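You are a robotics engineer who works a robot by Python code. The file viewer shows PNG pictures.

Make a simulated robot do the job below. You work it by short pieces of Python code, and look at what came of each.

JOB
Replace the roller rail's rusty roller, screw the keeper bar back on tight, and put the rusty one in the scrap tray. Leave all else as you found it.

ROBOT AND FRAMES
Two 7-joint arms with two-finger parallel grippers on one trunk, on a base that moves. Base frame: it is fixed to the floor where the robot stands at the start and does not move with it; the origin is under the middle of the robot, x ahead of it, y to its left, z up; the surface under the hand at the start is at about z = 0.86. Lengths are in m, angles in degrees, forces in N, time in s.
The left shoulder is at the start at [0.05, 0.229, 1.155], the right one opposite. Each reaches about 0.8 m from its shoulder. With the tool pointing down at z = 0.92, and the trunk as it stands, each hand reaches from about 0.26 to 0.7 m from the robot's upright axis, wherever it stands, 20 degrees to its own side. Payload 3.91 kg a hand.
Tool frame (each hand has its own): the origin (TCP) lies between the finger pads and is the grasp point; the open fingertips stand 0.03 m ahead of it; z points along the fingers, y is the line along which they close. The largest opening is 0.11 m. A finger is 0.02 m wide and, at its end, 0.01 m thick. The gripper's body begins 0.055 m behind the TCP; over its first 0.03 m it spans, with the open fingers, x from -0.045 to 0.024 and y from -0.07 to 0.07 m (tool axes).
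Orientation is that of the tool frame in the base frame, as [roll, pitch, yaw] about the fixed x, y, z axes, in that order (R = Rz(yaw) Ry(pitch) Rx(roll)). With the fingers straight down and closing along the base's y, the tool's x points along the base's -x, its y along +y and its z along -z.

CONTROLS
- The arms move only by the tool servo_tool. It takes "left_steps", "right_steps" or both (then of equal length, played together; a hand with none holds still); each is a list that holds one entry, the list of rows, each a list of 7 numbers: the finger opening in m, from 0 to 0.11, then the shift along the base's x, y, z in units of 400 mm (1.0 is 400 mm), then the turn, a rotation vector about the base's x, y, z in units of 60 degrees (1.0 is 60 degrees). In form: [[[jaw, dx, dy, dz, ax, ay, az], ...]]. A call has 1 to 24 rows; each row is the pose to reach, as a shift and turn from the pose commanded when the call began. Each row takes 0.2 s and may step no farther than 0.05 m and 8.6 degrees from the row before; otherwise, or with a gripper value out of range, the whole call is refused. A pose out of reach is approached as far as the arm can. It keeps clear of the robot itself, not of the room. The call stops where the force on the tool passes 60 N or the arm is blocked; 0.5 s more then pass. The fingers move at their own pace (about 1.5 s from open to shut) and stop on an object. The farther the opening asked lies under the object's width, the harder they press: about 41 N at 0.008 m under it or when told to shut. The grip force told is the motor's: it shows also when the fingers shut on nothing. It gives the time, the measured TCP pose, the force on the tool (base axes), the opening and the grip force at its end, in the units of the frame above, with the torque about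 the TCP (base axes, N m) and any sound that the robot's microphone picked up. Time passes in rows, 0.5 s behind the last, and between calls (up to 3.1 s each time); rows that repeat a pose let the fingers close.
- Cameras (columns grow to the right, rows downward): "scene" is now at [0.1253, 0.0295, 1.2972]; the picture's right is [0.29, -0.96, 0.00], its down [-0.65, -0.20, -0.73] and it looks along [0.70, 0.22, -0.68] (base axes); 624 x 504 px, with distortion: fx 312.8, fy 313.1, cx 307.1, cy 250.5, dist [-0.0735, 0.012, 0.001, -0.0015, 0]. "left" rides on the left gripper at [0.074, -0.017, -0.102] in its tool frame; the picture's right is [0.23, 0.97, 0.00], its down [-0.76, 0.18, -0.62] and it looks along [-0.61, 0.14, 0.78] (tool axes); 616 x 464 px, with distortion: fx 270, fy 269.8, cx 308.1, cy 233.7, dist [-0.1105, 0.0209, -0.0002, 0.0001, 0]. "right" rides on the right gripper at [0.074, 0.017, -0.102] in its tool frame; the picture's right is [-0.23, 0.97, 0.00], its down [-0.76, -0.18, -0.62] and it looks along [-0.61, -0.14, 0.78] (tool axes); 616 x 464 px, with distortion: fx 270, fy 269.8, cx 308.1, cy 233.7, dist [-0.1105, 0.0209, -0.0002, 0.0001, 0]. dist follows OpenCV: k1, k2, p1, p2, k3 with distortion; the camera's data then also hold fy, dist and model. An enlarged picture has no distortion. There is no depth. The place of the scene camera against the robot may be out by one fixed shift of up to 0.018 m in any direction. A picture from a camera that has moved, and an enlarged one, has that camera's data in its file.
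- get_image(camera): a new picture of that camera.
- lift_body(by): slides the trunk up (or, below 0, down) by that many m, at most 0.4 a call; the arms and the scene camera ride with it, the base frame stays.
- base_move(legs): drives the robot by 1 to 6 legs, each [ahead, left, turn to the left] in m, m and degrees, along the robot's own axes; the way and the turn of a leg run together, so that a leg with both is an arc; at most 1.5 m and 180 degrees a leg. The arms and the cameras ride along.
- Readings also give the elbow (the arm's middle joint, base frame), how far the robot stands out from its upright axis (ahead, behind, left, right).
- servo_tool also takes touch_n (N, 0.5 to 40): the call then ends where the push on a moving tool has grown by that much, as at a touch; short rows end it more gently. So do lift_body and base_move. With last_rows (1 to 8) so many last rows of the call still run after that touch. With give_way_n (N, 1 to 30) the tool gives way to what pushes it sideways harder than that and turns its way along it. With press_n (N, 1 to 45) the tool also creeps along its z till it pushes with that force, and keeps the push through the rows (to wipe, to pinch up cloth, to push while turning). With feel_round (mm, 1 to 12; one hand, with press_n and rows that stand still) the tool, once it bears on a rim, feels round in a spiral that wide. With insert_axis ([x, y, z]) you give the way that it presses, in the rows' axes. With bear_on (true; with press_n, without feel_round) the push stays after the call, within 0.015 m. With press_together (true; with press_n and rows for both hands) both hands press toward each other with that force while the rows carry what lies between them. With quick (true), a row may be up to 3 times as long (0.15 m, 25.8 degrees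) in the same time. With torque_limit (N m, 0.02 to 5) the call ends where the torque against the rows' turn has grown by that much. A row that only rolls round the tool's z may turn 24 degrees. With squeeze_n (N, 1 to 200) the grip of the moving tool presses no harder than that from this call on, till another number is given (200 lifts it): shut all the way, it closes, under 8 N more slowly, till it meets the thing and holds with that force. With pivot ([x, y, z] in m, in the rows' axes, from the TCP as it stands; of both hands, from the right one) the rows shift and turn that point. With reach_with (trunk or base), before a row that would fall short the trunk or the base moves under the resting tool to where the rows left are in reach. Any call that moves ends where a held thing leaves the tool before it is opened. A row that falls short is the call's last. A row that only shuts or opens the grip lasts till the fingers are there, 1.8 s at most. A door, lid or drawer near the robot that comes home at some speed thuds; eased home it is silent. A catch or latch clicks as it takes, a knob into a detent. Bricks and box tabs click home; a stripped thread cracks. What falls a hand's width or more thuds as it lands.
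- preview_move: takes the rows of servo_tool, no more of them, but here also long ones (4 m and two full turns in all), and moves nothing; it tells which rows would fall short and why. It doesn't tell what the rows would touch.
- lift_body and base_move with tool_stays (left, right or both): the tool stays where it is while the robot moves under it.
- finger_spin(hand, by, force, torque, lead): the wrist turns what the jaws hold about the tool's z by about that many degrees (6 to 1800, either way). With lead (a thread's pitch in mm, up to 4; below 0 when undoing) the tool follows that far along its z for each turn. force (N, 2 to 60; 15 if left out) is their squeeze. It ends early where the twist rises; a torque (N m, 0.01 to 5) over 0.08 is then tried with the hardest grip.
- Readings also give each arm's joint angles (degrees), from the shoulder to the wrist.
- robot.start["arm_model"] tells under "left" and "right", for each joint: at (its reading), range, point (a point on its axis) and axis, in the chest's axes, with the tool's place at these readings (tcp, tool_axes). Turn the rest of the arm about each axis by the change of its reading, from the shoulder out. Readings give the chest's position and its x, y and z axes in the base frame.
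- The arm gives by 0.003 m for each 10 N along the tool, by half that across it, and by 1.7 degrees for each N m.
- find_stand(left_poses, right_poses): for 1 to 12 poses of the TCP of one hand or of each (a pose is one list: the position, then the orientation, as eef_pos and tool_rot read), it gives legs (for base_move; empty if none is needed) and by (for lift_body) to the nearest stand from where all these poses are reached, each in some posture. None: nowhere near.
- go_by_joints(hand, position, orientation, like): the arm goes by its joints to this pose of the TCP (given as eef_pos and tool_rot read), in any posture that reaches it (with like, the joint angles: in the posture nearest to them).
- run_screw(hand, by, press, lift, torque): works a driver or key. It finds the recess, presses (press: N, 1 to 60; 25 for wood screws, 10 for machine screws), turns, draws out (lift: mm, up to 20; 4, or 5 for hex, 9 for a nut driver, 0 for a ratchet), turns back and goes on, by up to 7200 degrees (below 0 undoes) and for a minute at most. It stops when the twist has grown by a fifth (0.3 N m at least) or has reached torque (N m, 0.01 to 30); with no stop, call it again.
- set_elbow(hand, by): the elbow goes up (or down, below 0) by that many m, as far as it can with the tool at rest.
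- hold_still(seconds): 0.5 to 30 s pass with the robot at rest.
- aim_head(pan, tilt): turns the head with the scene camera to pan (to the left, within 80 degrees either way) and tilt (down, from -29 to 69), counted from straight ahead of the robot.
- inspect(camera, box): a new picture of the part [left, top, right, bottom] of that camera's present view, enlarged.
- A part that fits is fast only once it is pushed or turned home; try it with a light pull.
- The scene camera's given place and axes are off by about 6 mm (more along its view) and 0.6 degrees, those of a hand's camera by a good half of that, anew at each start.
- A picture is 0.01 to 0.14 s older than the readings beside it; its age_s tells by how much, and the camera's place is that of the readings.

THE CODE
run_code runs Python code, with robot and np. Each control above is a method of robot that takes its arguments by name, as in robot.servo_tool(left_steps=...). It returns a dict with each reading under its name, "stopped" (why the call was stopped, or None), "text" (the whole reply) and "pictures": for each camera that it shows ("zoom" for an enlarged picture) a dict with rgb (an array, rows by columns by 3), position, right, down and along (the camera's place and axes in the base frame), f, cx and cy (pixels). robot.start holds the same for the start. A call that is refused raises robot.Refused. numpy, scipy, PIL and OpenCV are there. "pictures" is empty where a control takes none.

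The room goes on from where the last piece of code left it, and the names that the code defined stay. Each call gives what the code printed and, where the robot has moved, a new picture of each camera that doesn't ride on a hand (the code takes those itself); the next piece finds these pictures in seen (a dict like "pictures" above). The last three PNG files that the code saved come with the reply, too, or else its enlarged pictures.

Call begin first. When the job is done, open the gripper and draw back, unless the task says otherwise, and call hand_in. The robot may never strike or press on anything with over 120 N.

Request:
begin()

```text
The code runs in /workdir/runs/start0.
clock: 0.0
left_eef_pos: [0.3501, 0.351, 1.1215]
left_tool_rot: [180.0, 0.1, 179.9]
left_force: [-0.8, -0.7, 0.1]
left_torque: [-0.02, 0.03, 0.04]
left_finger_gap: 0.1101
left_grasp_force: 0.1
left_joint angles: [-8.4, 116.7, 24.2, 115.6, 120.0, -90.8, 33.4]
left_elbow: [0.089, 0.5036, 1.2967]
right_eef_pos: [0.4987, -0.0129, 1.0417]
right_tool_rot: [-180.0, 0.0, -180.0]
right_force: [0.3, 0.1, 0.7]
right_torque: [0.03, 0.0, 0.01]
right_finger_gap: 0.11
right_grasp_force: 0.0
right_joint angles: [91.6, 11.1, -77.8, 76.1, -91.5, 102.5, -115.0]
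right_elbow: [0.3556, -0.2705, 1.1662]
trunk travel left (down, up): [-0.375, 0.128]
robot x, y, heading: [0.0025, 0.0014, -0.0]
stands out: [0.545, 0.295, 0.576, 0.336]
chest position: [-0.0004, -0.0003, 1.1542]
chest axes: [[1.0, 0.0, 0.0], [0.0, 1.0, 0.0], [0.0, 0.0, 1.0]]
head pan, tilt: [17.1, 42.9]
at 0 s; pictures: scene
```

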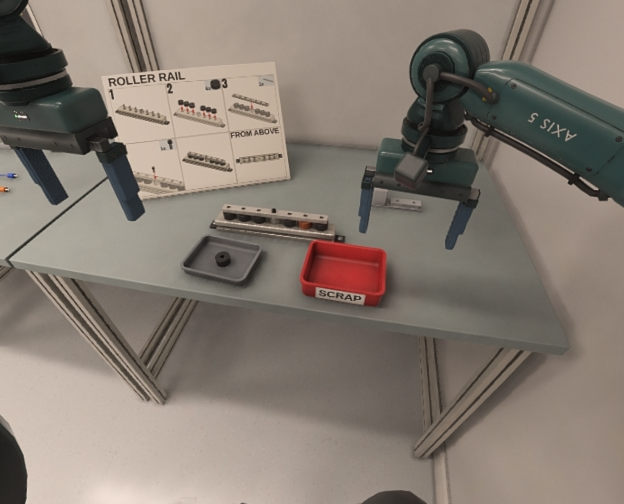

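```python
from PIL import Image
import cv2
print(robot.start.keys())
def save(p,name):
    Image.fromarray(p['rgb']).save(name)
r=robot.inspect(camera='scene',box=[95,55,300,205]); save(r['pictures']['zoom'],'a.png'); print({k:v for k,v in r['pictures']['zoom'].items() if k!='rgb'}, r['pictures']['zoom']['rgb'].shape)
r=robot.inspect(camera='scene',box=[195,180,355,290]); save(r['pictures']['zoom'],'b.png')
r=robot.inspect(camera='scene',box=[340,160,470,260]); save(r['pictures']['zoom'],'c.png')
print(robot.start['arm_model'])
```

```text
dict_keys(['stopped', 'text', 'clock', 'left_eef_pos', 'left_tool_rot', 'left_force', 'left_torque', 'left_finger_gap', 'left_grasp_force', 'left_joint angles', 'left_elbow', 'right_eef_pos', 'right_tool_rot', 'right_force', 'right_torque', 'right_finger_gap', 'right_grasp_force', 'right_joint angles', 'right_elbow', 'trunk travel left (down, up)', 'robot x, y, heading', 'stands out', 'chest position', 'chest axes', 'head pan, tilt', 'pictures', 'arm_model'])
{'position': array([0.1253, 0.0295, 1.2972]), 'right': array([ 0.2941, -0.9558,  0.    ]), 'down': array([-0.6503, -0.2001, -0.7328]), 'along': array([ 0.7004,  0.2156, -0.6804]), 'f': 896.7, 'cx': 644.4, 'cy': 614.5, 'age_s': 0.095} (503, 624, 3)
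{'left': {'at': [-8.37, 116.71, 24.2, 115.59, 120.01, -90.78, 33.43], 'range': [[-66.0, 170.0], [-23.0, 147.0], [-147.0, 147.0], [2.0, 144.0], [-164.0, 164.0], [-115.0, 115.0], [-172.0, 172.0]], 'point': [[0.05, 0.1646, 0.0], [0.05, 0.229, 0.0], [0.0561, 0.3121, 0.0414], [0.0894, 0.5022, 0.1424], [0.1789, 0.4638, 0.1539], [0.3489, 0.3511, 0.1569], [0.349, 0.3511, 0.1019]], 'axis': [[0.0, -1.0, 0.0], [0.9893, 0.0, -0.1456], [-0.0655, -0.8933, -0.4447], [0.2869, 0.41, -0.8658], [-0.8337, 0.5521, -0.0149], [-0.5521, -0.8338, -0.0001], [-0.0011, 0.0006, 1.0]], 'slides': [False, False, False, False, False, False, False], 'tcp': [0.3491, 0.351, -0.0331], 'tool_axes': [[-1.0, 0.0015, -0.0011], [0.0015, 1.0, -0.0006], [0.0011, -0.0006, -1.0]]}, 'right': {'at': [91.59, 11.14, -77.79, 76.13, -91.5, 102.52, -115.0], 'range': [[-66.0, 170.0], [-23.0, 147.0], [-147.0, 147.0], [2.0, 144.0], [-164.0, 164.0], [-115.0, 115.0], [-172.0, 172.0]], 'point': [[0.05, -0.1646, 0.0], [0.05, -0.229, 0.0], [0.1412, -0.247, 0.0025], [0.3577, -0.2697, 0.0128], [0.4155, -0.1931, 0.0331], [0.4996, -0.0127, 0.0774], [0.4997, -0.0127, 0.0224]], 'axis': [[0.0, -1.0, 0.0], [0.0278, 0.0, -0.9996], [0.9808, -0.1932, 0.0273], [-0.068, -0.2076, 0.9759], [0.4126, 0.8847, 0.2169], [-0.9063, 0.4227, 0.0], [0.0001, 0.0001, -1.0]], 'slides': [False, False, False, False, False, False, False], 'tcp': [0.4997, -0.0126, -0.1126], 'tool_axes': [[-1.0, 0.0, -0.0001], [0.0, 1.0, 0.0001], [0.0001, 0.0001, -1.0]]}}
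at 0 s; pictures: a.png, b.png, c.png
```

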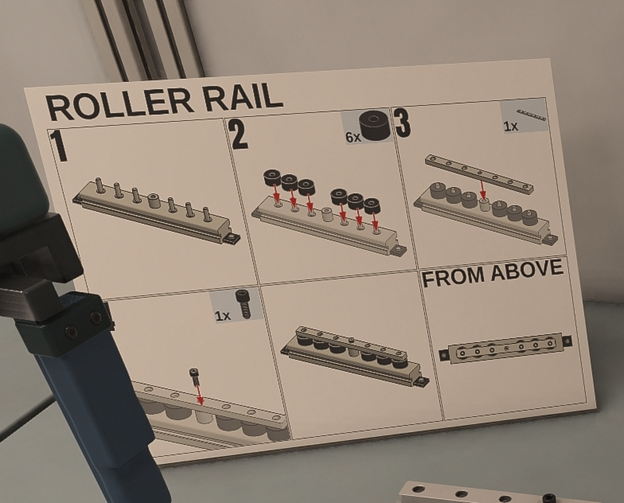

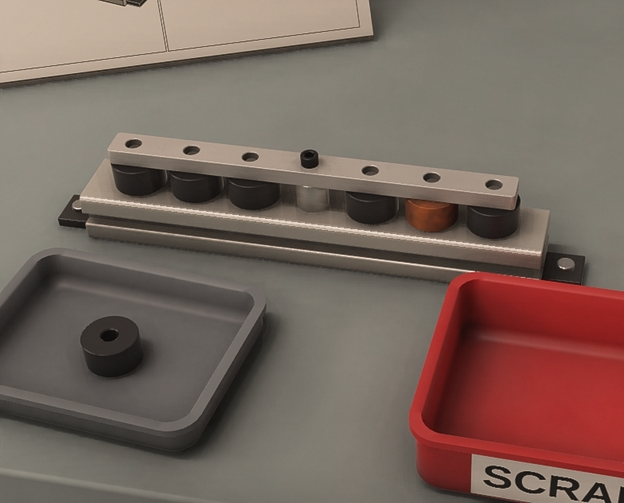

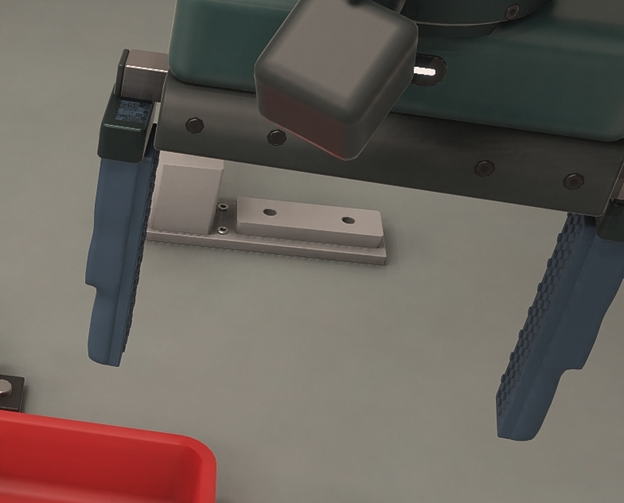

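```python
r=robot.get_image(camera='right'); save(r['pictures']['right'],'a.png'); print({k:v for k,v in r['pictures']['right'].items() if k!='rgb'})
r=robot.get_image(camera='left'); save(r['pictures']['left'],'b.png')
```

```text
{'position': array([0.4266, 0.0039, 1.1427]), 'right': array([2.282e-01, 9.736e-01, 6.000e-04]), 'down': array([ 0.7617, -0.1789,  0.6226]), 'along': array([ 0.6064, -0.1415, -0.7825]), 'f': 270.0, 'cx': 308.1, 'cy': 233.7, 'fy': 269.8, 'dist': array([-1.105e-01,  2.090e-02, -2.000e-04,  1.000e-04,  0.000e+00]), 'model': 'radial', 'age_s': 0.081}
at 0 s; pictures: a.png, b.png
```

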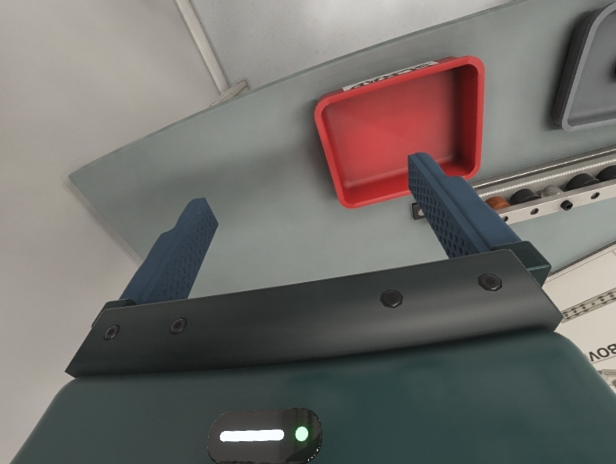

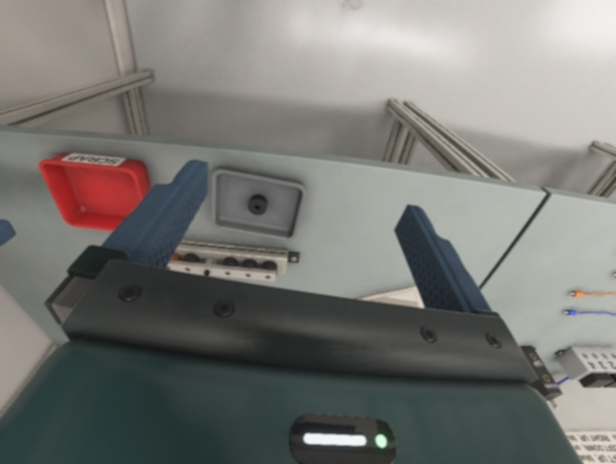

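```python
from scipy.spatial.transform import Rotation as Rot
np.set_printoptions(precision=4,suppress=True)
S={'last':robot.start}
JAW={'left':0.11,'right':0.11}
def upd(r):
    if 'right_eef_pos' in r or 'left_eef_pos' in r:
        d=dict(S['last']); d.update(r); S['last']=d
    return r
def pose(h):
    r=S['last']; return np.array(r[h+'_eef_pos'],float), Rot.from_euler('xyz',r[h+'_tool_rot'],degrees=True)
def brief(r,h):
    print(h,'pos',r.get(h+'_eef_pos'),'rot',r.get(h+'_tool_rot'),'F',r.get(h+'_force'),'T',r.get(h+'_torque'),'gap',r.get(h+'_finger_gap'),'grip',r.get(h+'_grasp_force'),'stop',r.get('stopped'))
def rows_to(dp,rv,jaw,step=0.03,astep=7,nmin=1):
    n=int(max(nmin,np.ceil(np.linalg.norm(dp)/step),np.ceil(np.linalg.norm(rv)/astep)))
    return [[jaw]+list(np.array(dp)*k/n/0.4)+list(np.array(rv)*k/n/60) for k in range(1,n+1)]
def rel(h,dp=(0,0,0),rv=(0,0,0),jaw=None,step=0.03,astep=7,hold=0,quiet=False,**kw):
    if jaw is None: jaw=JAW[h]
    JAW[h]=jaw
    rows=rows_to(np.array(dp,float),np.array(rv,float),jaw,step,astep)
    rows+= [rows[-1]]*hold
    rows=[[float(x) for x in row] for row in rows]
    assert len(rows)<=24,len(rows)
    r=upd(robot.servo_tool(**{h+'_steps':[rows]},**kw))
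    if not quiet: brief(r,h)
    return r
def goto(h,p,R=None,jaw=None,step=0.03,astep=7,quiet=False,**kw):
    p0,R0=pose(h)
    dp=np.array(p,float)-p0
    rv=np.zeros(3) if R is None else (R*R0.inv()).as_rotvec(degrees=True)
    n=max(np.linalg.norm(dp)/step,np.linalg.norm(rv)/astep)
    m=int(max(1,np.ceil(n/23)))
    for i in range(m):
        r=rel(h,dp/m,rv/m,jaw,step,astep,quiet=quiet or i<m-1,**kw)
        if r['stopped']: 
            print('STOPPED',r['stopped']);break
    return r
def Rdown(yaw=0): # yaw 0: start orientation
    return Rot.from_euler('z',yaw,degrees=True)*Rot.from_euler('xyz',[180,0,180],degrees=True)
def ray(p,u,v):
    if 'dist' in p and p['dist'] is not None:
        K=np.array([[p['f'],0,p['cx']],[0,p.get('fy',p['f']),p['cy']],[0,0,1]])
        x,y=cv2.undistortPointsIter(np.array([[[u,v]]],float),K,np.array(p['dist']),None,None,(3,50,1e-9))[0,0]
    else: x,y=(u-p['cx'])/p['f'],(v-p['cy'])/p.get('fy',p['f'])
    d=np.array(p['along'])+x*np.array(p['right'])+y*np.array(p['down'])
    return np.array(p['position']),d/np.linalg.norm(d)
def onz(p,u,v,z):
    o,d=ray(p,u,v); return o+d*(z-o[2])/d[2]
def proj(p,X):
    X=np.array(X,float)-p['position']; c=np.array([X@p['right'],X@p['down'],X@p['along']])
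    if 'dist' in p and p['dist'] is not None:
        K=np.array([[p['f'],0,p['cx']],[0,p.get('fy',p['f']),p['cy']],[0,0,1]])
        return cv2.projectPoints(c[None],np.zeros(3),np.zeros(3),K,np.array(p['dist']))[0][0,0]
    return np.array([p['cx']+p['f']*c[0]/c[2],p['cy']+p.get('fy',p['f'])*c[1]/c[2]])
def tri(obs):
    A=np.zeros((3,3));b=np.zeros(3)
    rs=[ray(*o) for o in obs]
    for o,d in rs:
        M=np.eye(3)-np.outer(d,d);A+=M;b+=M@o
    X=np.linalg.solve(A,b)
    return X,[round(float(np.linalg.norm(np.cross(X-o,d))),4) for o,d in rs]
def img(c,name=None):
    p=robot.get_image(camera=c)['pictures'][c]
    if name: save(p,name)
    return p
def zoom(c,box,name=None):
    p=robot.inspect(camera=c,box=[int(b) for b in box])['pictures']['zoom']
    if name: save(p,name)
    return p
def zoomat(c,X,w,name=None,full=None):
    if full is None: full=img(c)
    u,v=proj(full,X); H,W=full['rgb'].shape[:2]; h=w*H/W
    u=min(max(u,w/2),W-w/2); v=min(max(v,h/2),H-h/2)
    return zoom(c,[u-w/2,v-h/2,u+w/2,v+h/2],name)
sc0=robot.start['pictures']['scene']
for n,(u,v) in dict(new=(223,262),scrap=(345,275),rail=(275,232),stand=(400,207)).items(): print(n,onz(sc0,u,v,0.86))
r=goto('right',[0.42,-0.25,1.12])
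print(r['text'])
```

```text
new [0.4943 0.3177 0.86  ]
scrap [0.5313 0.0792 0.86  ]
rail [0.6116 0.2529 0.86  ]
stand [ 0.7913 -0.003   0.86  ]
right pos [0.4829, -0.0586, 1.0571] rot [-180.0, 0.1, -180.0] F [0.2, 0.3, 0.4] T [0.01, -0.03, -0.03] gap 0.11 grip 0.1 stop stopped in row 4 (right hand): the arm was blocked (forearm on something outside); the commanded pose is now the measured one
STOPPED stopped in row 4 (right hand): the arm was blocked (forearm on something outside); the commanded pose is now the measured one
clock: 1.1
left_eef_pos: [0.35, 0.3514, 1.1215]
left_tool_rot: [-179.9, 0.1, 179.9]
left_force: [-0.4, 0.2, 0.0]
left_torque: [0.01, 0.0, 0.0]
left_finger_gap: 0.1101
left_grasp_force: 0.1
left_joint angles: [-8.3, 116.9, 24.3, 115.4, 120.2, -91.0, 33.3]
left_elbow: [0.0907, 0.5003, 1.2953]
right_eef_pos: [0.4829, -0.0586, 1.0571]
right_tool_rot: [-180.0, 0.1, -180.0]
right_force: [0.2, 0.3, 0.4]
right_torque: [0.01, -0.03, -0.03]
right_finger_gap: 0.11
right_grasp_force: 0.1
right_joint angles: [95.0, 20.4, -80.0, 85.8, -86.2, 102.0, -113.9]
right_elbow: [0.3451, -0.3177, 1.1807]
right joints allow a turn about the tool's z of: [290.0, -50.0]
the right forearm leant on something, up to 36 N
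trunk travel left (down, up): [-0.373, 0.13]
robot x, y, heading: [0.0025, 0.0014, -0.0]
stands out: [0.528, 0.295, 0.576, 0.383]
chest position: [0.0002, 0.0008, 1.1526]
chest axes: [[1.0, 0.0, 0.0002], [0.0, 1.0, -0.0006], [-0.0002, 0.0006, 1.0]]
head pan, tilt: [17.1, 42.9]
stops so far: 1
stopped in row 4 (right hand): the arm was blocked (forearm on something outside); the commanded pose is now the measured one
at 1 s; pictures: scene
```

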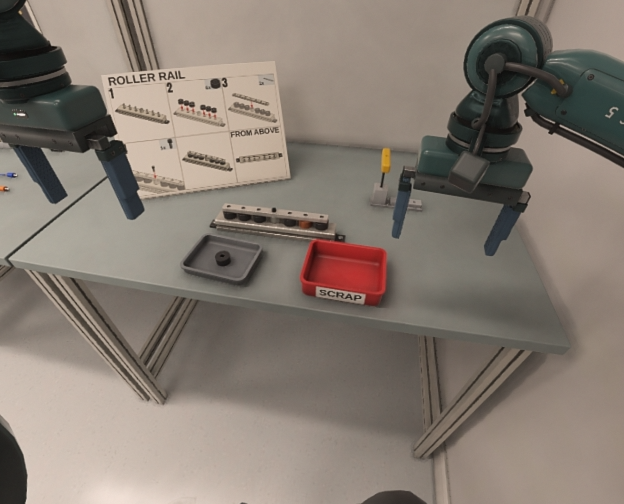

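```python
r=rel('right',[0.008,0.025,-0.008])
print(r['right_elbow'],r['stands out'])
r=upd(robot.aim_head(pan=-45,tilt=25)); pR=img('scene','a.png')
r=upd(robot.aim_head(pan=-78,tilt=45)); pR2=img('scene','b.png')
r=upd(robot.aim_head(pan=65,tilt=35)); pL=img('scene','c.png')
r=upd(robot.aim_head(pan=5,tilt=35))
```

```text
right pos [0.4909, -0.0326, 1.0515] rot [-179.9, -0.1, -180.0] F [-0.3, -0.4, 0.3] T [-0.02, 0.01, 0.0] gap 0.11 grip 0.1 stop None
[0.3526, -0.2936, 1.1829] [0.535, 0.295, 0.575, 0.358]
at 9 s; pictures: scene, a.png, b.png, c.png
```

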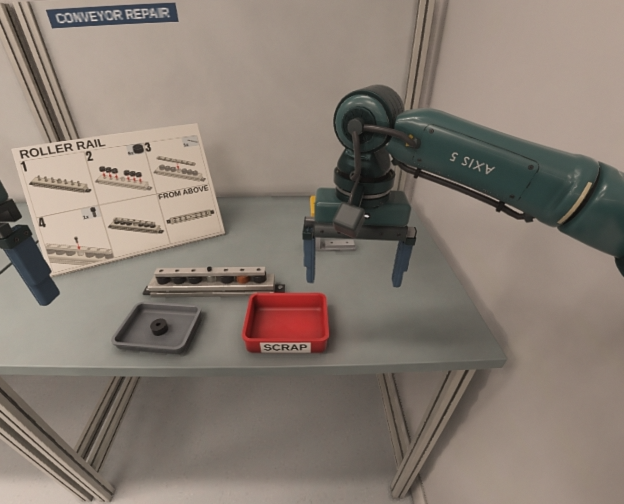

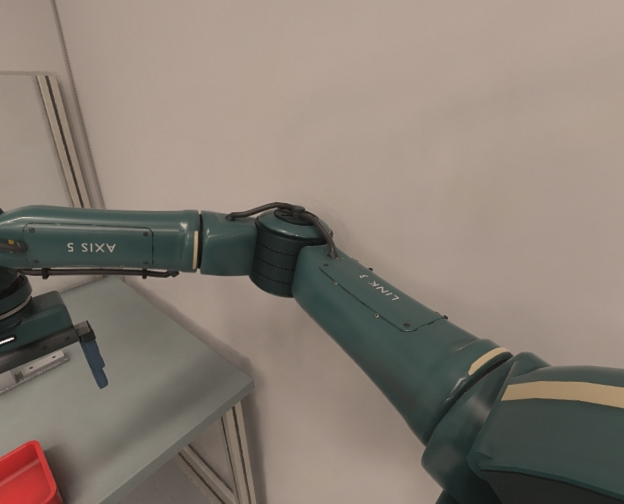

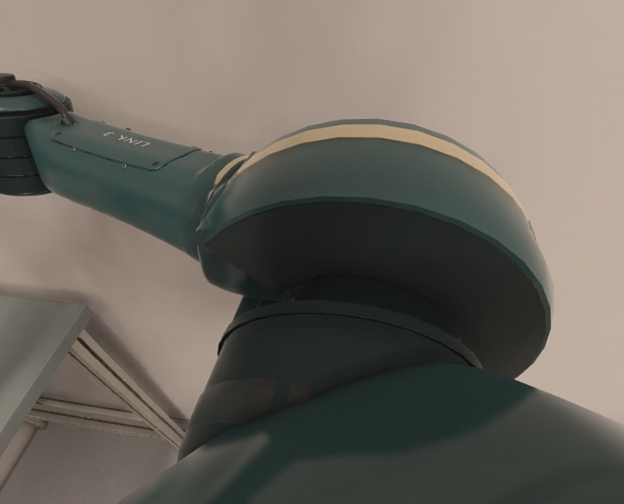

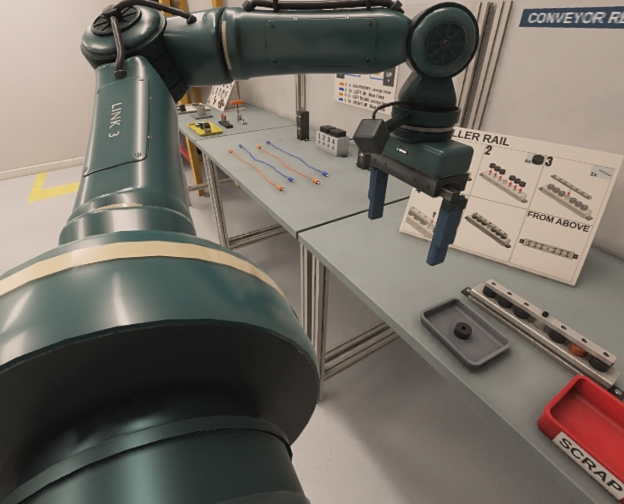

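```python
for n,(u,v) in dict(fl=(13,261),fr=(568,347),br=(478,160),bl=(290,143),sheetR=(290,181),sheetL=(140,199),railL=(213,225),railR=(342,239),scrapFL=(303,295),scrapFR=(385,306)).items(): print(n,onz(sc0,u,v,0.86))
print(onz(pR,253,381,0.86),onz(pR,115,277,0.86))
r=upd(robot.aim_head(pan=10,tilt=40))
p=img('scene')
z=zoomat('scene',[0.79,0.02,0.9],110,'a.png',p)
z=zoomat('scene',[0.61,0.25,0.88],150,'b.png',p)
```

```text
fl [0.3637 0.749  0.86  ]
fr [ 0.4815 -0.3021  0.86  ]
br [ 1.1295 -0.2203  0.86  ]
bl [1.0582 0.3757 0.86  ]
sheetR [0.8265 0.2938 0.86  ]
sheetL [0.6351 0.6343 0.86  ]
railL [0.5939 0.3969 0.86  ]
railR [0.6319 0.1072 0.86  ]
scrapFL [0.4619 0.1407 0.86  ]
scrapFR [ 0.48   -0.0028  0.86  ]
[ 0.4816 -0.3079  0.86  ] [ 1.1023 -0.2391  0.86  ]
at 10 s; pictures: scene, a.png, b.png
```

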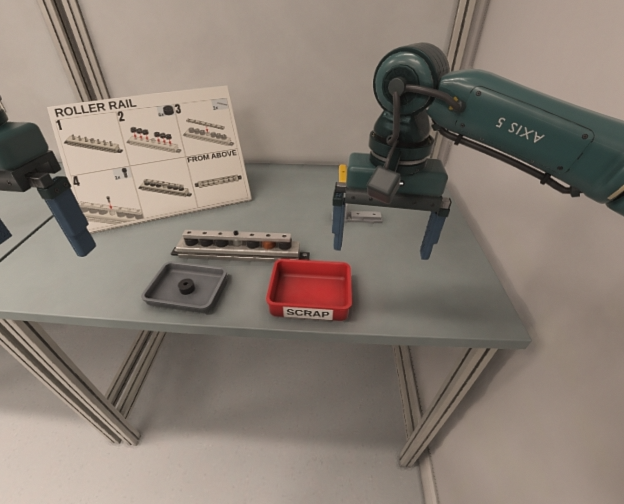

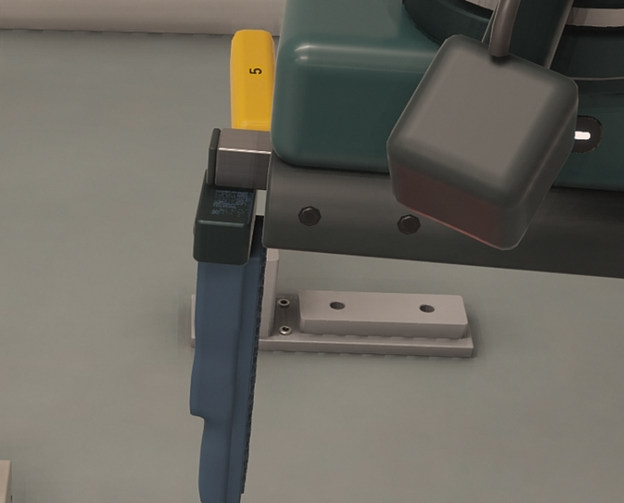

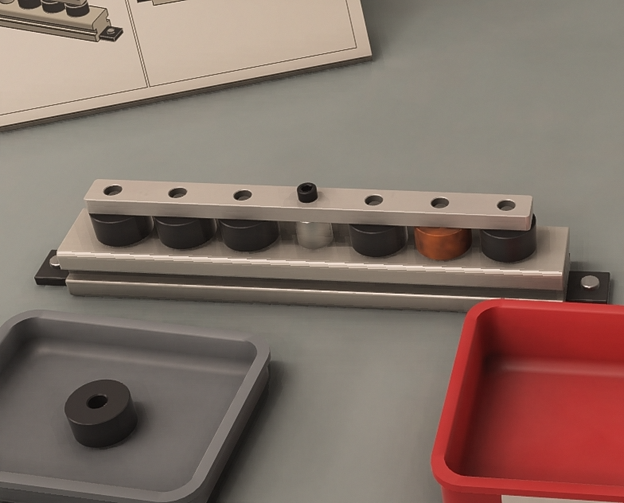

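```python
r=upd(robot.base_move(legs=[[0,0.18,0],[0,0,6.4],[0.09,0,0]]))
print(r['text'])
r=upd(robot.aim_head(pan=0,tilt=45))
```

```text
clock: 14.0
left_eef_pos: [0.3949, 0.5786, 1.1218]
left_tool_rot: [180.0, 0.0, -173.8]
left_force: [-0.1, 0.4, -0.3]
left_torque: [0.0, 0.0, -0.01]
left_finger_gap: 0.1101
left_grasp_force: 0.1
left_joint angles: [-8.3, 116.9, 24.3, 115.4, 120.2, -91.0, 33.3]
left_elbow: [0.1185, 0.6989, 1.296]
right_eef_pos: [0.5775, 0.213, 1.0499]
right_tool_rot: [180.0, 0.1, -173.6]
right_force: [-0.2, -0.3, -0.1]
right_torque: [-0.02, 0.02, -0.03]
right_finger_gap: 0.11
right_grasp_force: 0.0
right_joint angles: [94.8, 15.7, -80.6, 81.1, -87.0, 101.2, -113.9]
right_elbow: [0.468, -0.0669, 1.1814]
trunk travel left (down, up): [-0.373, 0.13]
robot x, y, heading: [0.0893, 0.1922, 6.3]
stands out: [0.535, 0.295, 0.575, 0.358]
chest position: [0.0863, 0.1893, 1.1529]
chest axes: [[0.9937, 0.1121, -0.0005], [-0.1121, 0.9937, 0.0], [0.0005, 0.0001, 1.0]]
head pan, tilt: [10.0, 39.9]
stops so far: 1
at 15 s; pictures: scene
```

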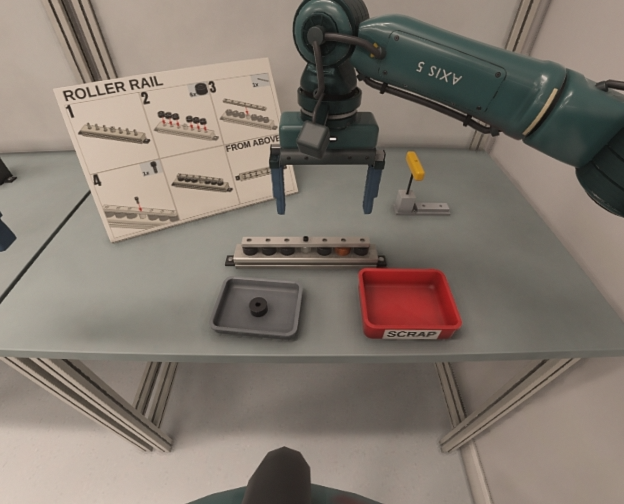

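```python
sc1=img('scene')
zk=zoom('scene',[370,140,474,224],'a.png')
zs=zoom('scene',[50,55,300,257],'b.png')
pr=img('right','c.png')
```

```text
at 15 s; pictures: a.png, b.png, c.png
```

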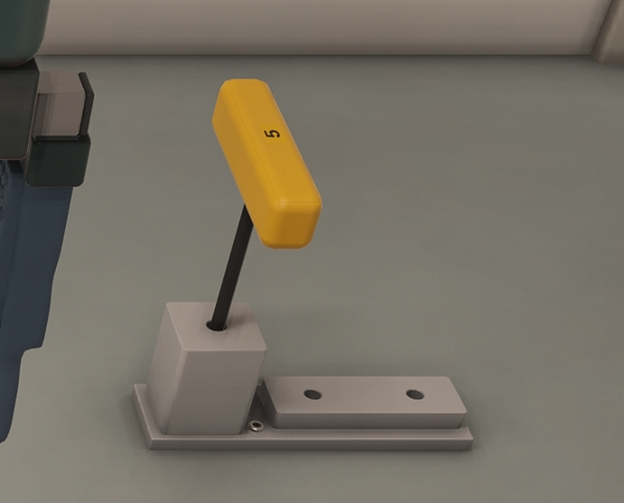

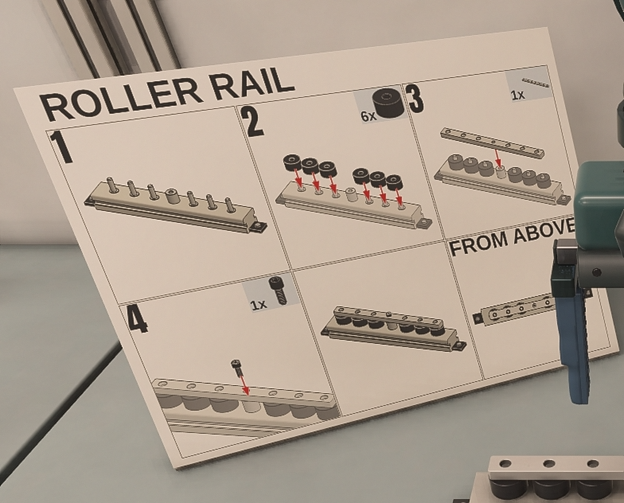

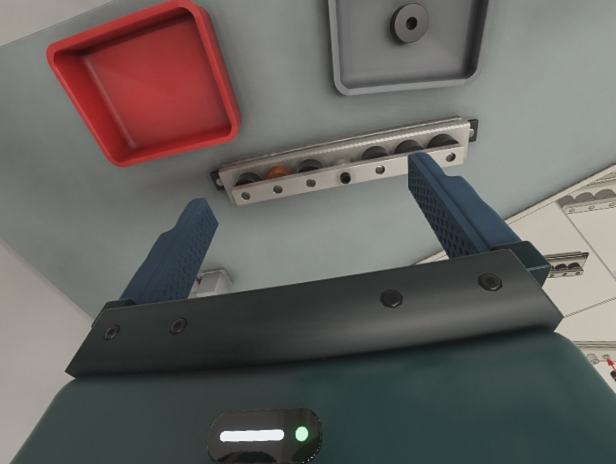

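```python
TH=6.4
U=np.array([np.cos(np.radians(TH)),np.sin(np.radians(TH)),0]);V=np.array([-U[1],U[0],0]);Z=np.array([0,0,1.])
views=[]
def snap(h,X,w=260,name=None,tag=''):
    full=img(h); z=zoomat(h,X,w,name,full)
    P,R=pose(h)
    d=dict(h=h,full=full,z=z,P=P,R=R,tag=tag); views.append(d); return d
print(tri([(sc1,305.5,238.5),(pr,346,179),(sc0,274.5,210)]))
C=tri([(sc1,305.5,238.5),(pr,346,179),(sc0,274.5,210)])[0]
r=goto('right',C+[0,0,0.085]+0.01*U,Rdown(TH))
r=upd(robot.hold_still(seconds=0.5))
d=snap('right',C,330,'a.png'); save(d['full'],'b.png')
d=snap('right',C,100,'c.png')
```

```text
(array([0.6259, 0.2507, 0.9097]), [0.003, 0.0076, 0.0049])
right pos [0.6336, 0.2521, 0.9945] rot [180.0, 0.0, -173.6] F [-0.9, -0.2, 0.5] T [0.01, 0.02, -0.02] gap 0.11 grip 0.1 stop None
at 17 s; pictures: scene, a.png, b.png, c.png
```

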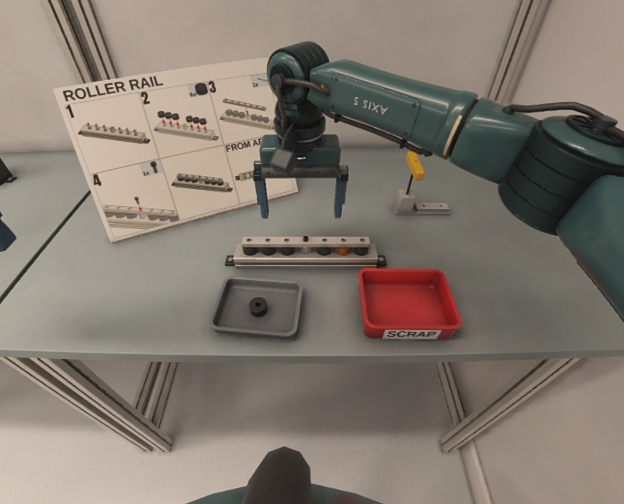

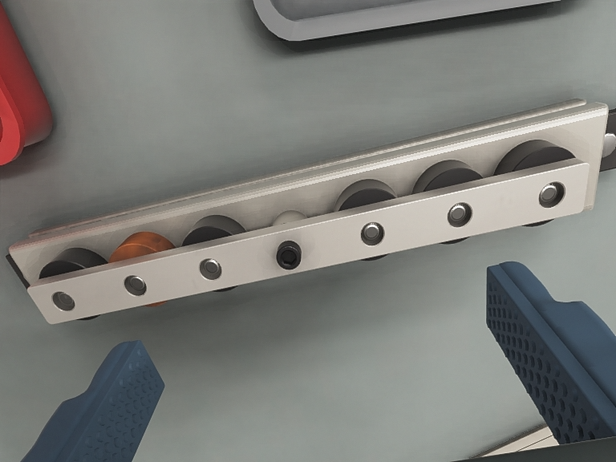

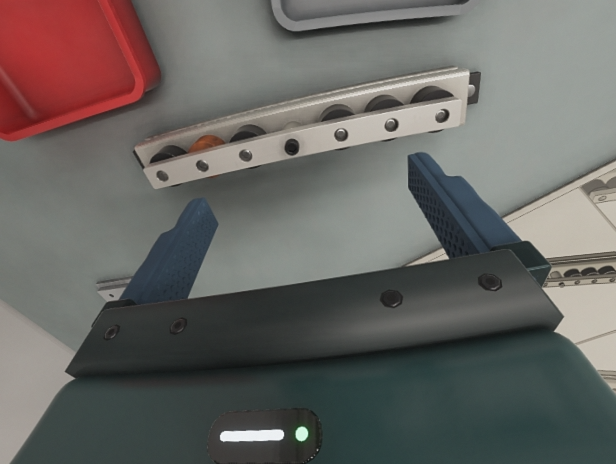

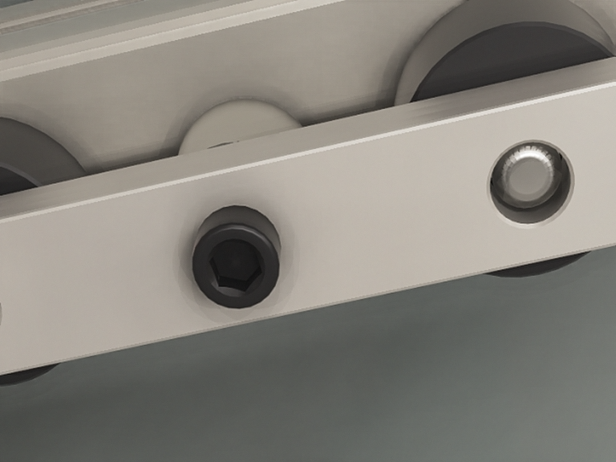

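```python
from scipy.ndimage import map_coordinates, gaussian_filter
from scipy.optimize import least_squares
def projN(p,X):
    X=np.asarray(X,float)-p['position']; c=np.stack([X@p['right'],X@p['down'],X@p['along']],-1)
    x=c[...,0]/c[...,2];y=c[...,1]/c[...,2]
    if 'dist' in p and p['dist'] is not None:
        k1,k2,p1,p2,k3=p['dist'];r2=x*x+y*y;f=1+k1*r2+k2*r2*r2+k3*r2**3
        x,y=x*f+2*p1*x*y+p2*(r2+2*x*x),y*f+p1*(r2+2*y*y)+2*p2*x*y
    return np.stack([p['cx']+p['f']*x,p['cy']+p.get('fy',p['f'])*y],-1)
def ortho(p,X,half,res=0.0002,hv=None):
    hv=hv or half
    a=np.arange(half,-half,-res); b=np.arange(hv,-hv,-res)
    G=np.array(X)+a[:,None,None]*U+b[None,:,None]*V
    uv=projN(p,G).astype(np.float32)
    return cv2.remap(p['rgb'],uv[...,0],uv[...,1],cv2.INTER_CUBIC)
z0=views[0]['z']
hp=[(63,301),(135,285),(210,268),(372,234),(459,214),(551,194)]
for zz in (0.905,0.91,0.915):
    print(zz,[np.round(onz(z0,u,v,zz)[:2],4).tolist() for u,v in hp])
H0=[onz(z0,u,v,0.908) for u,v in hp]
cal=[]
def calview(h,pts):
    upd(robot.hold_still(seconds=0.5))
    full=img(h);P,R=pose(h);zs=[]
    for X in pts:
        u,v=proj(full,X)
        zs.append(zoomat(h,X,100,None,full) if (15<u<600 and 15<v<450) else None)
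    d=dict(h=h,full=full,zs=zs,P=P,R=R);cal.append(d);return d
C=(H0[2]+H0[3])/2
PT=H0+[C+[0,0,0.006]]
calview('right',PT)
for du,dv,dz,yaw in [(-0.04,0.0,0.07,0),(0.0,0.03,0.09,35),(0,0,0.10,-45),(0,0.0,0.11,-90),(0,0,0.09,-135),(0,0,0.085,-180),(0.04,0,0.07,-180)]:
    r=goto('right',C+du*U+dv*V+dz*Z,Rdown(TH+yaw)); print(r['right_elbow'],r['right_joint angles'])
    if r['stopped']: break
    calview('right',PT)
ims=[ortho(d['full'],C,0.025,0.0003,0.13) for d in cal]
Image.fromarray(np.vstack(ims)).save('a.png')
```

```text
0.905 [[0.6376, 0.134], [0.6339, 0.1698], [0.6302, 0.2055], [0.6238, 0.277], [0.6198, 0.3127], [0.6164, 0.3486]]
0.91 [[0.6355, 0.1373], [0.632, 0.1722], [0.6283, 0.207], [0.6221, 0.2766], [0.6183, 0.3114], [0.6149, 0.3463]]
0.915 [[0.6335, 0.1406], [0.63, 0.1746], [0.6264, 0.2084], [0.6204, 0.2762], [0.6167, 0.31], [0.6134, 0.344]]
right pos [0.5879, 0.2394, 0.9777] rot [180.0, 0.0, -173.6] F [0.2, 0.1, -0.4] T [0.02, 0.01, -0.02] gap 0.11 grip 0.1 stop None
[0.4712, -0.0368, 1.1481] [88.5, 11.5, -85.0, 76.4, -92.4, 94.2, -115.2]
right pos [0.6237, 0.2691, 0.9995] rot [-180.0, 0.2, -138.5] F [0.4, 0.9, -0.6] T [0.0, -0.01, 0.03] gap 0.11 grip 0.0 stop None
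[0.4702, 0.013, 1.1617] [91.4, 2.0, -84.9, 58.6, -91.7, 95.1, -158.5]
right pos [0.6259, 0.2397, 1.0082] rot [179.8, -0.2, 141.5] F [-0.3, -0.6, -0.8] T [0.0, 0.0, 0.03] gap 0.11 grip 0.1 stop None
[0.4707, -0.0191, 1.1625] [91.9, 7.6, -84.0, 64.4, -91.0, 96.3, -78.3]
right pos [0.6247, 0.2431, 1.0163] rot [179.9, -0.1, 96.3] F [0.3, 0.1, -0.1] T [-0.03, -0.01, -0.01] gap 0.11 grip 0.0 stop None
[0.4715, -0.0133, 1.1706] [92.6, 6.6, -83.6, 63.1, -90.7, 97.0, -33.3]
right pos [0.6256, 0.2402, 0.9991] rot [-180.0, 0.0, 51.2] F [0.4, -0.4, 1.0] T [0.0, -0.06, -0.01] gap 0.11 grip 0.0 stop None
[0.4755, -0.017, 1.1595] [90.9, 7.3, -84.3, 63.8, -91.6, 95.6, 11.7]
right pos [0.6258, 0.2409, 0.992] rot [-179.8, 0.0, 6.3] F [0.4, 0.3, 1.1] T [0.03, 0.01, -0.03] gap 0.11 grip 0.1 stop None
[0.4727, -0.0181, 1.1565] [90.2, 7.3, -84.4, 64.1, -92.2, 95.0, 56.8]
right pos [0.6654, 0.2481, 0.9796] rot [-179.8, 0.2, 6.5] F [0.6, 0.0, -0.3] T [-0.04, -0.03, -0.01] gap 0.11 grip 0.1 stop None
[0.4655, 0.0214, 1.155] [89.8, 0.3, -85.2, 46.9, -93.2, 93.3, 46.4]
at 32 s; pictures: scene, a.png
```

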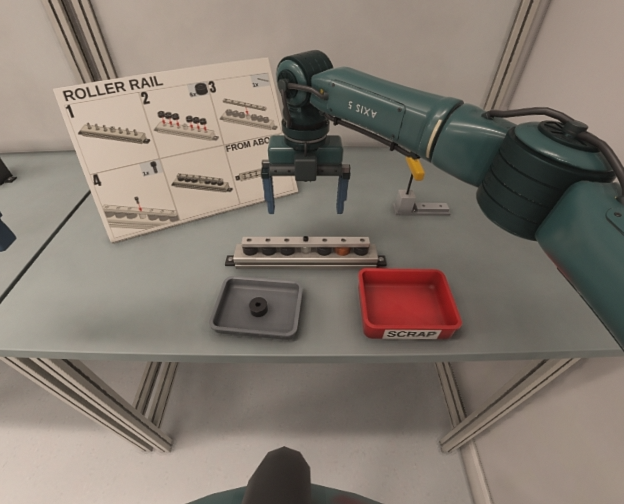

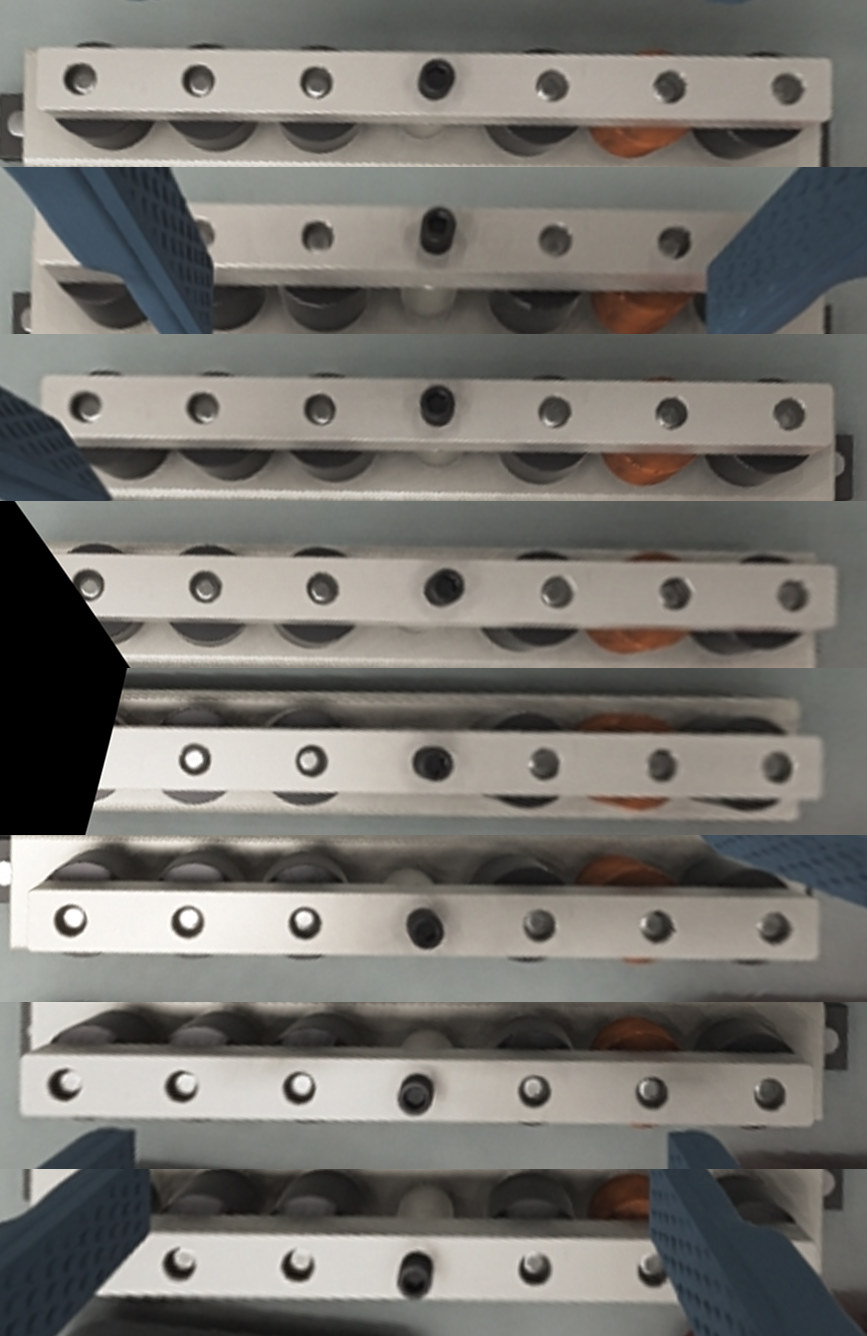

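```python
def fitcircle(p,X,r,dr=0.0015,pol=1,iters=3,ang=None,sig=1.0):
    g=gaussian_filter(p['rgb'].astype(float).mean(2),sig)
    X=np.array(X,float)
    th=np.radians(np.arange(0,360,4) if ang is None else ang)
    for it in range(iters):
        rr=np.arange(r-dr,r+dr,0.00003)
        G=X+rr[None,:,None]*np.stack([np.cos(th),np.sin(th),0*th],-1)[:,None,:]
        uv=projN(p,G); I=map_coordinates(g,[uv[...,1],uv[...,0]],order=1,mode='nearest')
        D=np.gradient(I,axis=1)*pol if pol else np.abs(np.gradient(I,axis=1))
        k=D.argmax(1);w=D.max(1);pts=G[np.arange(len(th)),k][:,:2]
        ok=(w>0.25*np.median(w))&(k>0)&(k<len(rr)-1)
        f=lambda q:(np.linalg.norm(pts[ok]-q[:2],axis=1)-q[2])*1000
        s=least_squares(f,[X[0],X[1],r],loss='cauchy',f_scale=0.08,x_scale=1e-3)
        X[:2]=s.x[:2];r=s.x[2];dr=max(dr*0.6,0.0005)
    return X,r,float(np.mean(np.abs(f(s.x))<0.12)*ok.mean())
ini=[[(80,78),(198,80),(316,82),(552,86),(669,87),(787,89)],
[None,None,(317,236),(554,240),(674,242),None],
[(86,407),(203,408),(320,409),(554,411),(671,413),(789,414)],
[None,(205,587),(322,589),(557,592),(674,594),(792,596)],
[None,(194,760),(311,761),(543,764),(661,765),(777,767)],
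[(70,920),(188,921),(304,923),(539,925),(656,926),(774,928)],
[(65,1083),(182,1085),(299,1087),(535,1090),(652,1092),(769,1094)],
[None,(179,1263),(297,1265),(534,1267),None,None]]
obs=[];tiles=[]
for i,d in enumerate(cal):
    row=[]
    for j in range(6):
        t=np.zeros((100,100,3),np.uint8)
        if ini[i][j] and d['zs'][j] is not None:
            x,y=ini[i][j];y-=167*i
            X=C+(0.025-y*0.0003)*U+(0.13-x*0.0003)*V
            X,rr,q=fitcircle(d['zs'][j],X,0.005,0.001)
            obs.append((i,j,X,rr,q))
            t=ortho(d['zs'][j],X,0.0075,0.00015)[:100,:100].copy();cv2.circle(t,(50,50),int(round(rr/0.00015)),(0,255,0),1)
        row.append(t)
    tiles.append(np.hstack(row))
Image.fromarray(np.vstack(tiles)).save('a.png')
print([(o[0],o[1],round(o[3]*1000,2),round(o[4],2)) for o in obs])
```

```text
[(0, 0, np.float64(3.82), 0.4), (0, 1, np.float64(4.51), 0.31), (0, 2, np.float64(4.8), 0.24), (0, 3, np.float64(5.13), 0.24), (0, 4, np.float64(3.74), 0.36), (0, 5, np.float64(4.12), 0.48), (1, 2, np.float64(5.02), 0.27), (1, 3, np.float64(4.67), 0.23), (1, 4, np.float64(4.18), 0.31), (2, 0, np.float64(3.49), 0.43), (2, 1, np.float64(3.59), 0.3), (2, 2, np.float64(3.97), 0.4), (2, 3, np.float64(4.47), 0.11), (2, 4, np.float64(3.37), 0.53), (2, 5, np.float64(3.79), 0.27), (3, 1, np.float64(3.65), 0.3), (3, 2, np.float64(4.61), 0.18), (3, 3, np.float64(3.68), 0.31), (3, 4, np.float64(3.66), 0.36), (4, 1, np.float64(4.87), 0.19), (4, 2, np.float64(4.55), 0.27), (4, 3, np.float64(4.54), 0.23), (4, 4, np.float64(4.72), 0.14), (5, 0, np.float64(3.54), 0.31), (5, 1, np.float64(3.76), 0.39), (5, 2, np.float64(3.57), 0.4), (5, 3, np.float64(3.5), 0.39), (5, 4, np.float64(3.49), 0.39), (5, 5, np.float64(3.43), 0.46), (6, 0, np.float64(3.42), 0.39), (6, 1, np.float64(3.79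), 0.31), (6, 2, np.float64(4.49), 0.24), (6, 3, np.float64(4.98), 0.16), (6, 4, np.float64(4.51), 0.17), (6, 5, np.float64(3.9), 0.19), (7, 1, np.float64(4.93), 0.17), (7, 2, np.float64(4.09), 0.2), (7, 3, np.float64(4.8), 0.2)]
at 32 s; pictures: a.png
```

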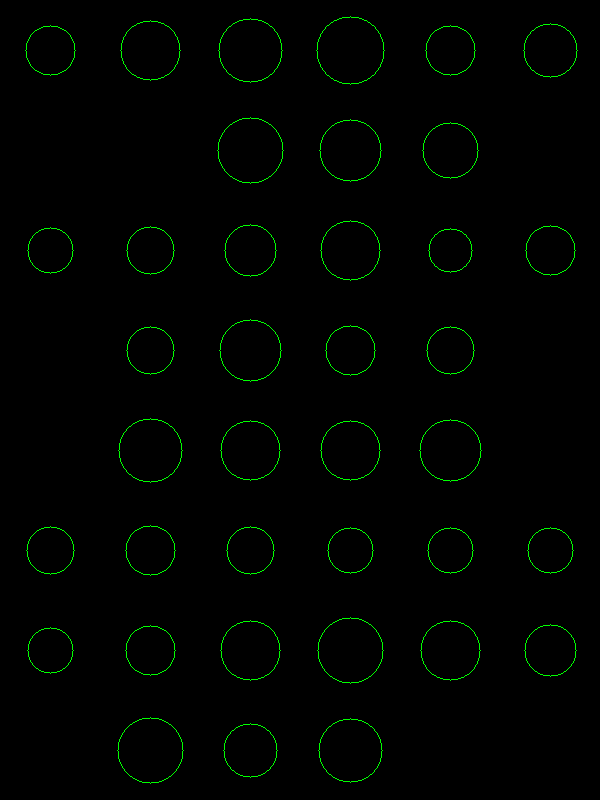

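```python
obs=[];tiles=[]
for i,d in enumerate(cal):
    row=[]
    for j in range(6):
        t=np.zeros((100,100,3),np.uint8); zp=d['zs'][5-j]
        if ini[i][j] and zp is not None:
            x,y=ini[i][j];y-=167*i
            X=C+(0.025-y*0.0003)*U+(0.13-x*0.0003)*V
            X,rr,q=fitcircle(zp,X,0.005,0.001)
            obs.append((i,j,X,rr,q))
            t=ortho(zp,X,0.0075,0.00015)[:100,:100].copy();cv2.circle(t,(50,50),int(round(rr/0.00015)),(0,255,0),1)
        row.append(t)
    tiles.append(np.hstack(row))
Image.fromarray(np.vstack(tiles)).save('a.png')
print([(o[0],o[1],round(float(o[3])*1000,2),round(o[4],2)) for o in obs])
```

```text
[(0, 0, 4.76, 0.83), (0, 1, 4.74, 0.93), (0, 2, 4.73, 0.99), (0, 3, 4.74, 0.87), (0, 4, 4.73, 0.84), (0, 5, 4.71, 0.83), (1, 2, 4.78, 0.89), (1, 3, 4.76, 1.0), (1, 4, 4.78, 1.0), (2, 0, 4.73, 0.82), (2, 1, 4.72, 0.83), (2, 2, 4.71, 0.97), (2, 3, 4.71, 0.89), (2, 4, 4.75, 0.84), (2, 5, 4.71, 0.86), (3, 1, 4.7, 0.84), (3, 2, 4.71, 0.81), (3, 3, 4.72, 0.87), (3, 4, 4.74, 0.87), (3, 5, 4.71, 0.94), (4, 1, 4.57, 0.73), (4, 2, 4.68, 0.87), (4, 3, 4.69, 0.88), (4, 4, 4.71, 0.86), (4, 5, 4.69, 0.89), (5, 0, 4.98, 0.61), (5, 1, 4.96, 0.71), (5, 2, 4.71, 0.74), (5, 3, 4.72, 0.98), (5, 4, 4.73, 0.81), (5, 5, 4.71, 0.82), (6, 0, 4.72, 0.88), (6, 1, 5.04, 0.57), (6, 2, 5.01, 0.7), (6, 3, 4.72, 0.93), (6, 4, 4.73, 0.96), (6, 5, 4.74, 0.89), (7, 1, 4.97, 0.58), (7, 2, 5.05, 0.54), (7, 3, 4.8, 0.79)]
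at 32 s; pictures: a.png
```

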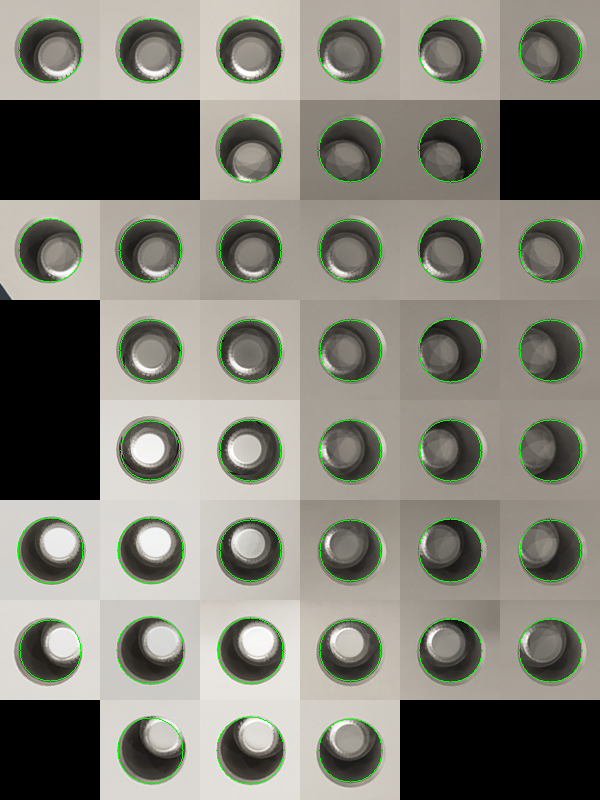

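```python
CORR={'right':np.zeros(6),'left':np.zeros(6)}
def corr(p,c):
    if isinstance(c,str): c=CORR[c]
    M=np.stack([p['right'],p['down'],p['along']],1)
    M2=M@Rot.from_rotvec(c[3:]).as_matrix()
    q=dict(p);q['position']=np.array(p['position'])+M@c[:3];q['right'],q['down'],q['along']=M2[:,0],M2[:,1],M2[:,2]
    return q
idx=[3,2,1,-1,-2,-3]
def holes(q):
    v=np.array([-np.sin(q[3]),np.cos(q[3]),0]);return [q[:3]+k*q[4]*v for k in idx]
O=[(i,j,projN(cal[i]['zs'][5-j],X),q) for i,j,X,rr,q in obs if abs(rr-0.00473)<0.0001]
def res(x):
    Hs=holes(x[6:11]);out=[]
    for i,j,uv,q in O:
        p=corr(cal[i]['zs'][5-j],x[:6]);out+=list((onz(p,uv[0],uv[1],Hs[j][2])-Hs[j])[:2]*1000/0.3)
    out+=list(x[:3]/0.003)+list(x[3:6]/np.radians(0.35))
    return np.array(out)
x0=np.r_[np.zeros(6),C,np.radians(TH),0.035]
s=least_squares(res,x0,x_scale=1e-3);x=s.x
print('shift mm',x[:3]*1000,'rot deg',np.degrees(x[3:6]),'C',x[6:9],'yaw',np.degrees(x[9]),'pitch',x[10])
print('sd',np.sqrt(np.diag(np.linalg.inv(s.jac.T@s.jac)))*1000)
rs=(s.fun[:-6]*0.3).reshape(-1,2)
for i in range(len(cal)): print(i,rs[[k for k,o in enumerate(O) if o[0]==i]].mean(0),rs[[k for k,o in enumerate(O) if o[0]==i]].std(0))
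CORR['right']=x[:6].copy();RC=x[6:9].copy();RYAW=np.degrees(x[9]);PITCH=x[10]
```

```text
shift mm [0.3525 2.5581 1.259 ] rot deg [ 0.2602  0.5523 -0.1966] C [0.6256 0.2435 0.9175] yaw 6.05935689381261 pitch 0.03355583166384223
sd [0.5264 1.9082 2.3386 2.0991 2.7145 2.2806 0.06   0.0613 3.0334 2.8493
 0.0897]
0 [-0.4943  0.9565] [0.1345 0.2269]
1 [0.0908 0.1711] [0.2333 0.1612]
2 [ 0.3037 -0.0567] [0.1178 0.1544]
3 [-0.1035 -1.5868] [0.0743 0.097 ]
4 [-0.4338  0.4682] [0.0576 0.2491]
5 [1.0304 0.0256] [0.1195 0.0522]
6 [-0.0719  0.0248] [0.1353 0.1674]
7 [-0.7101 -0.0521] [0. 0.]
at 32 s; pictures: none, as the robot has not moved
```

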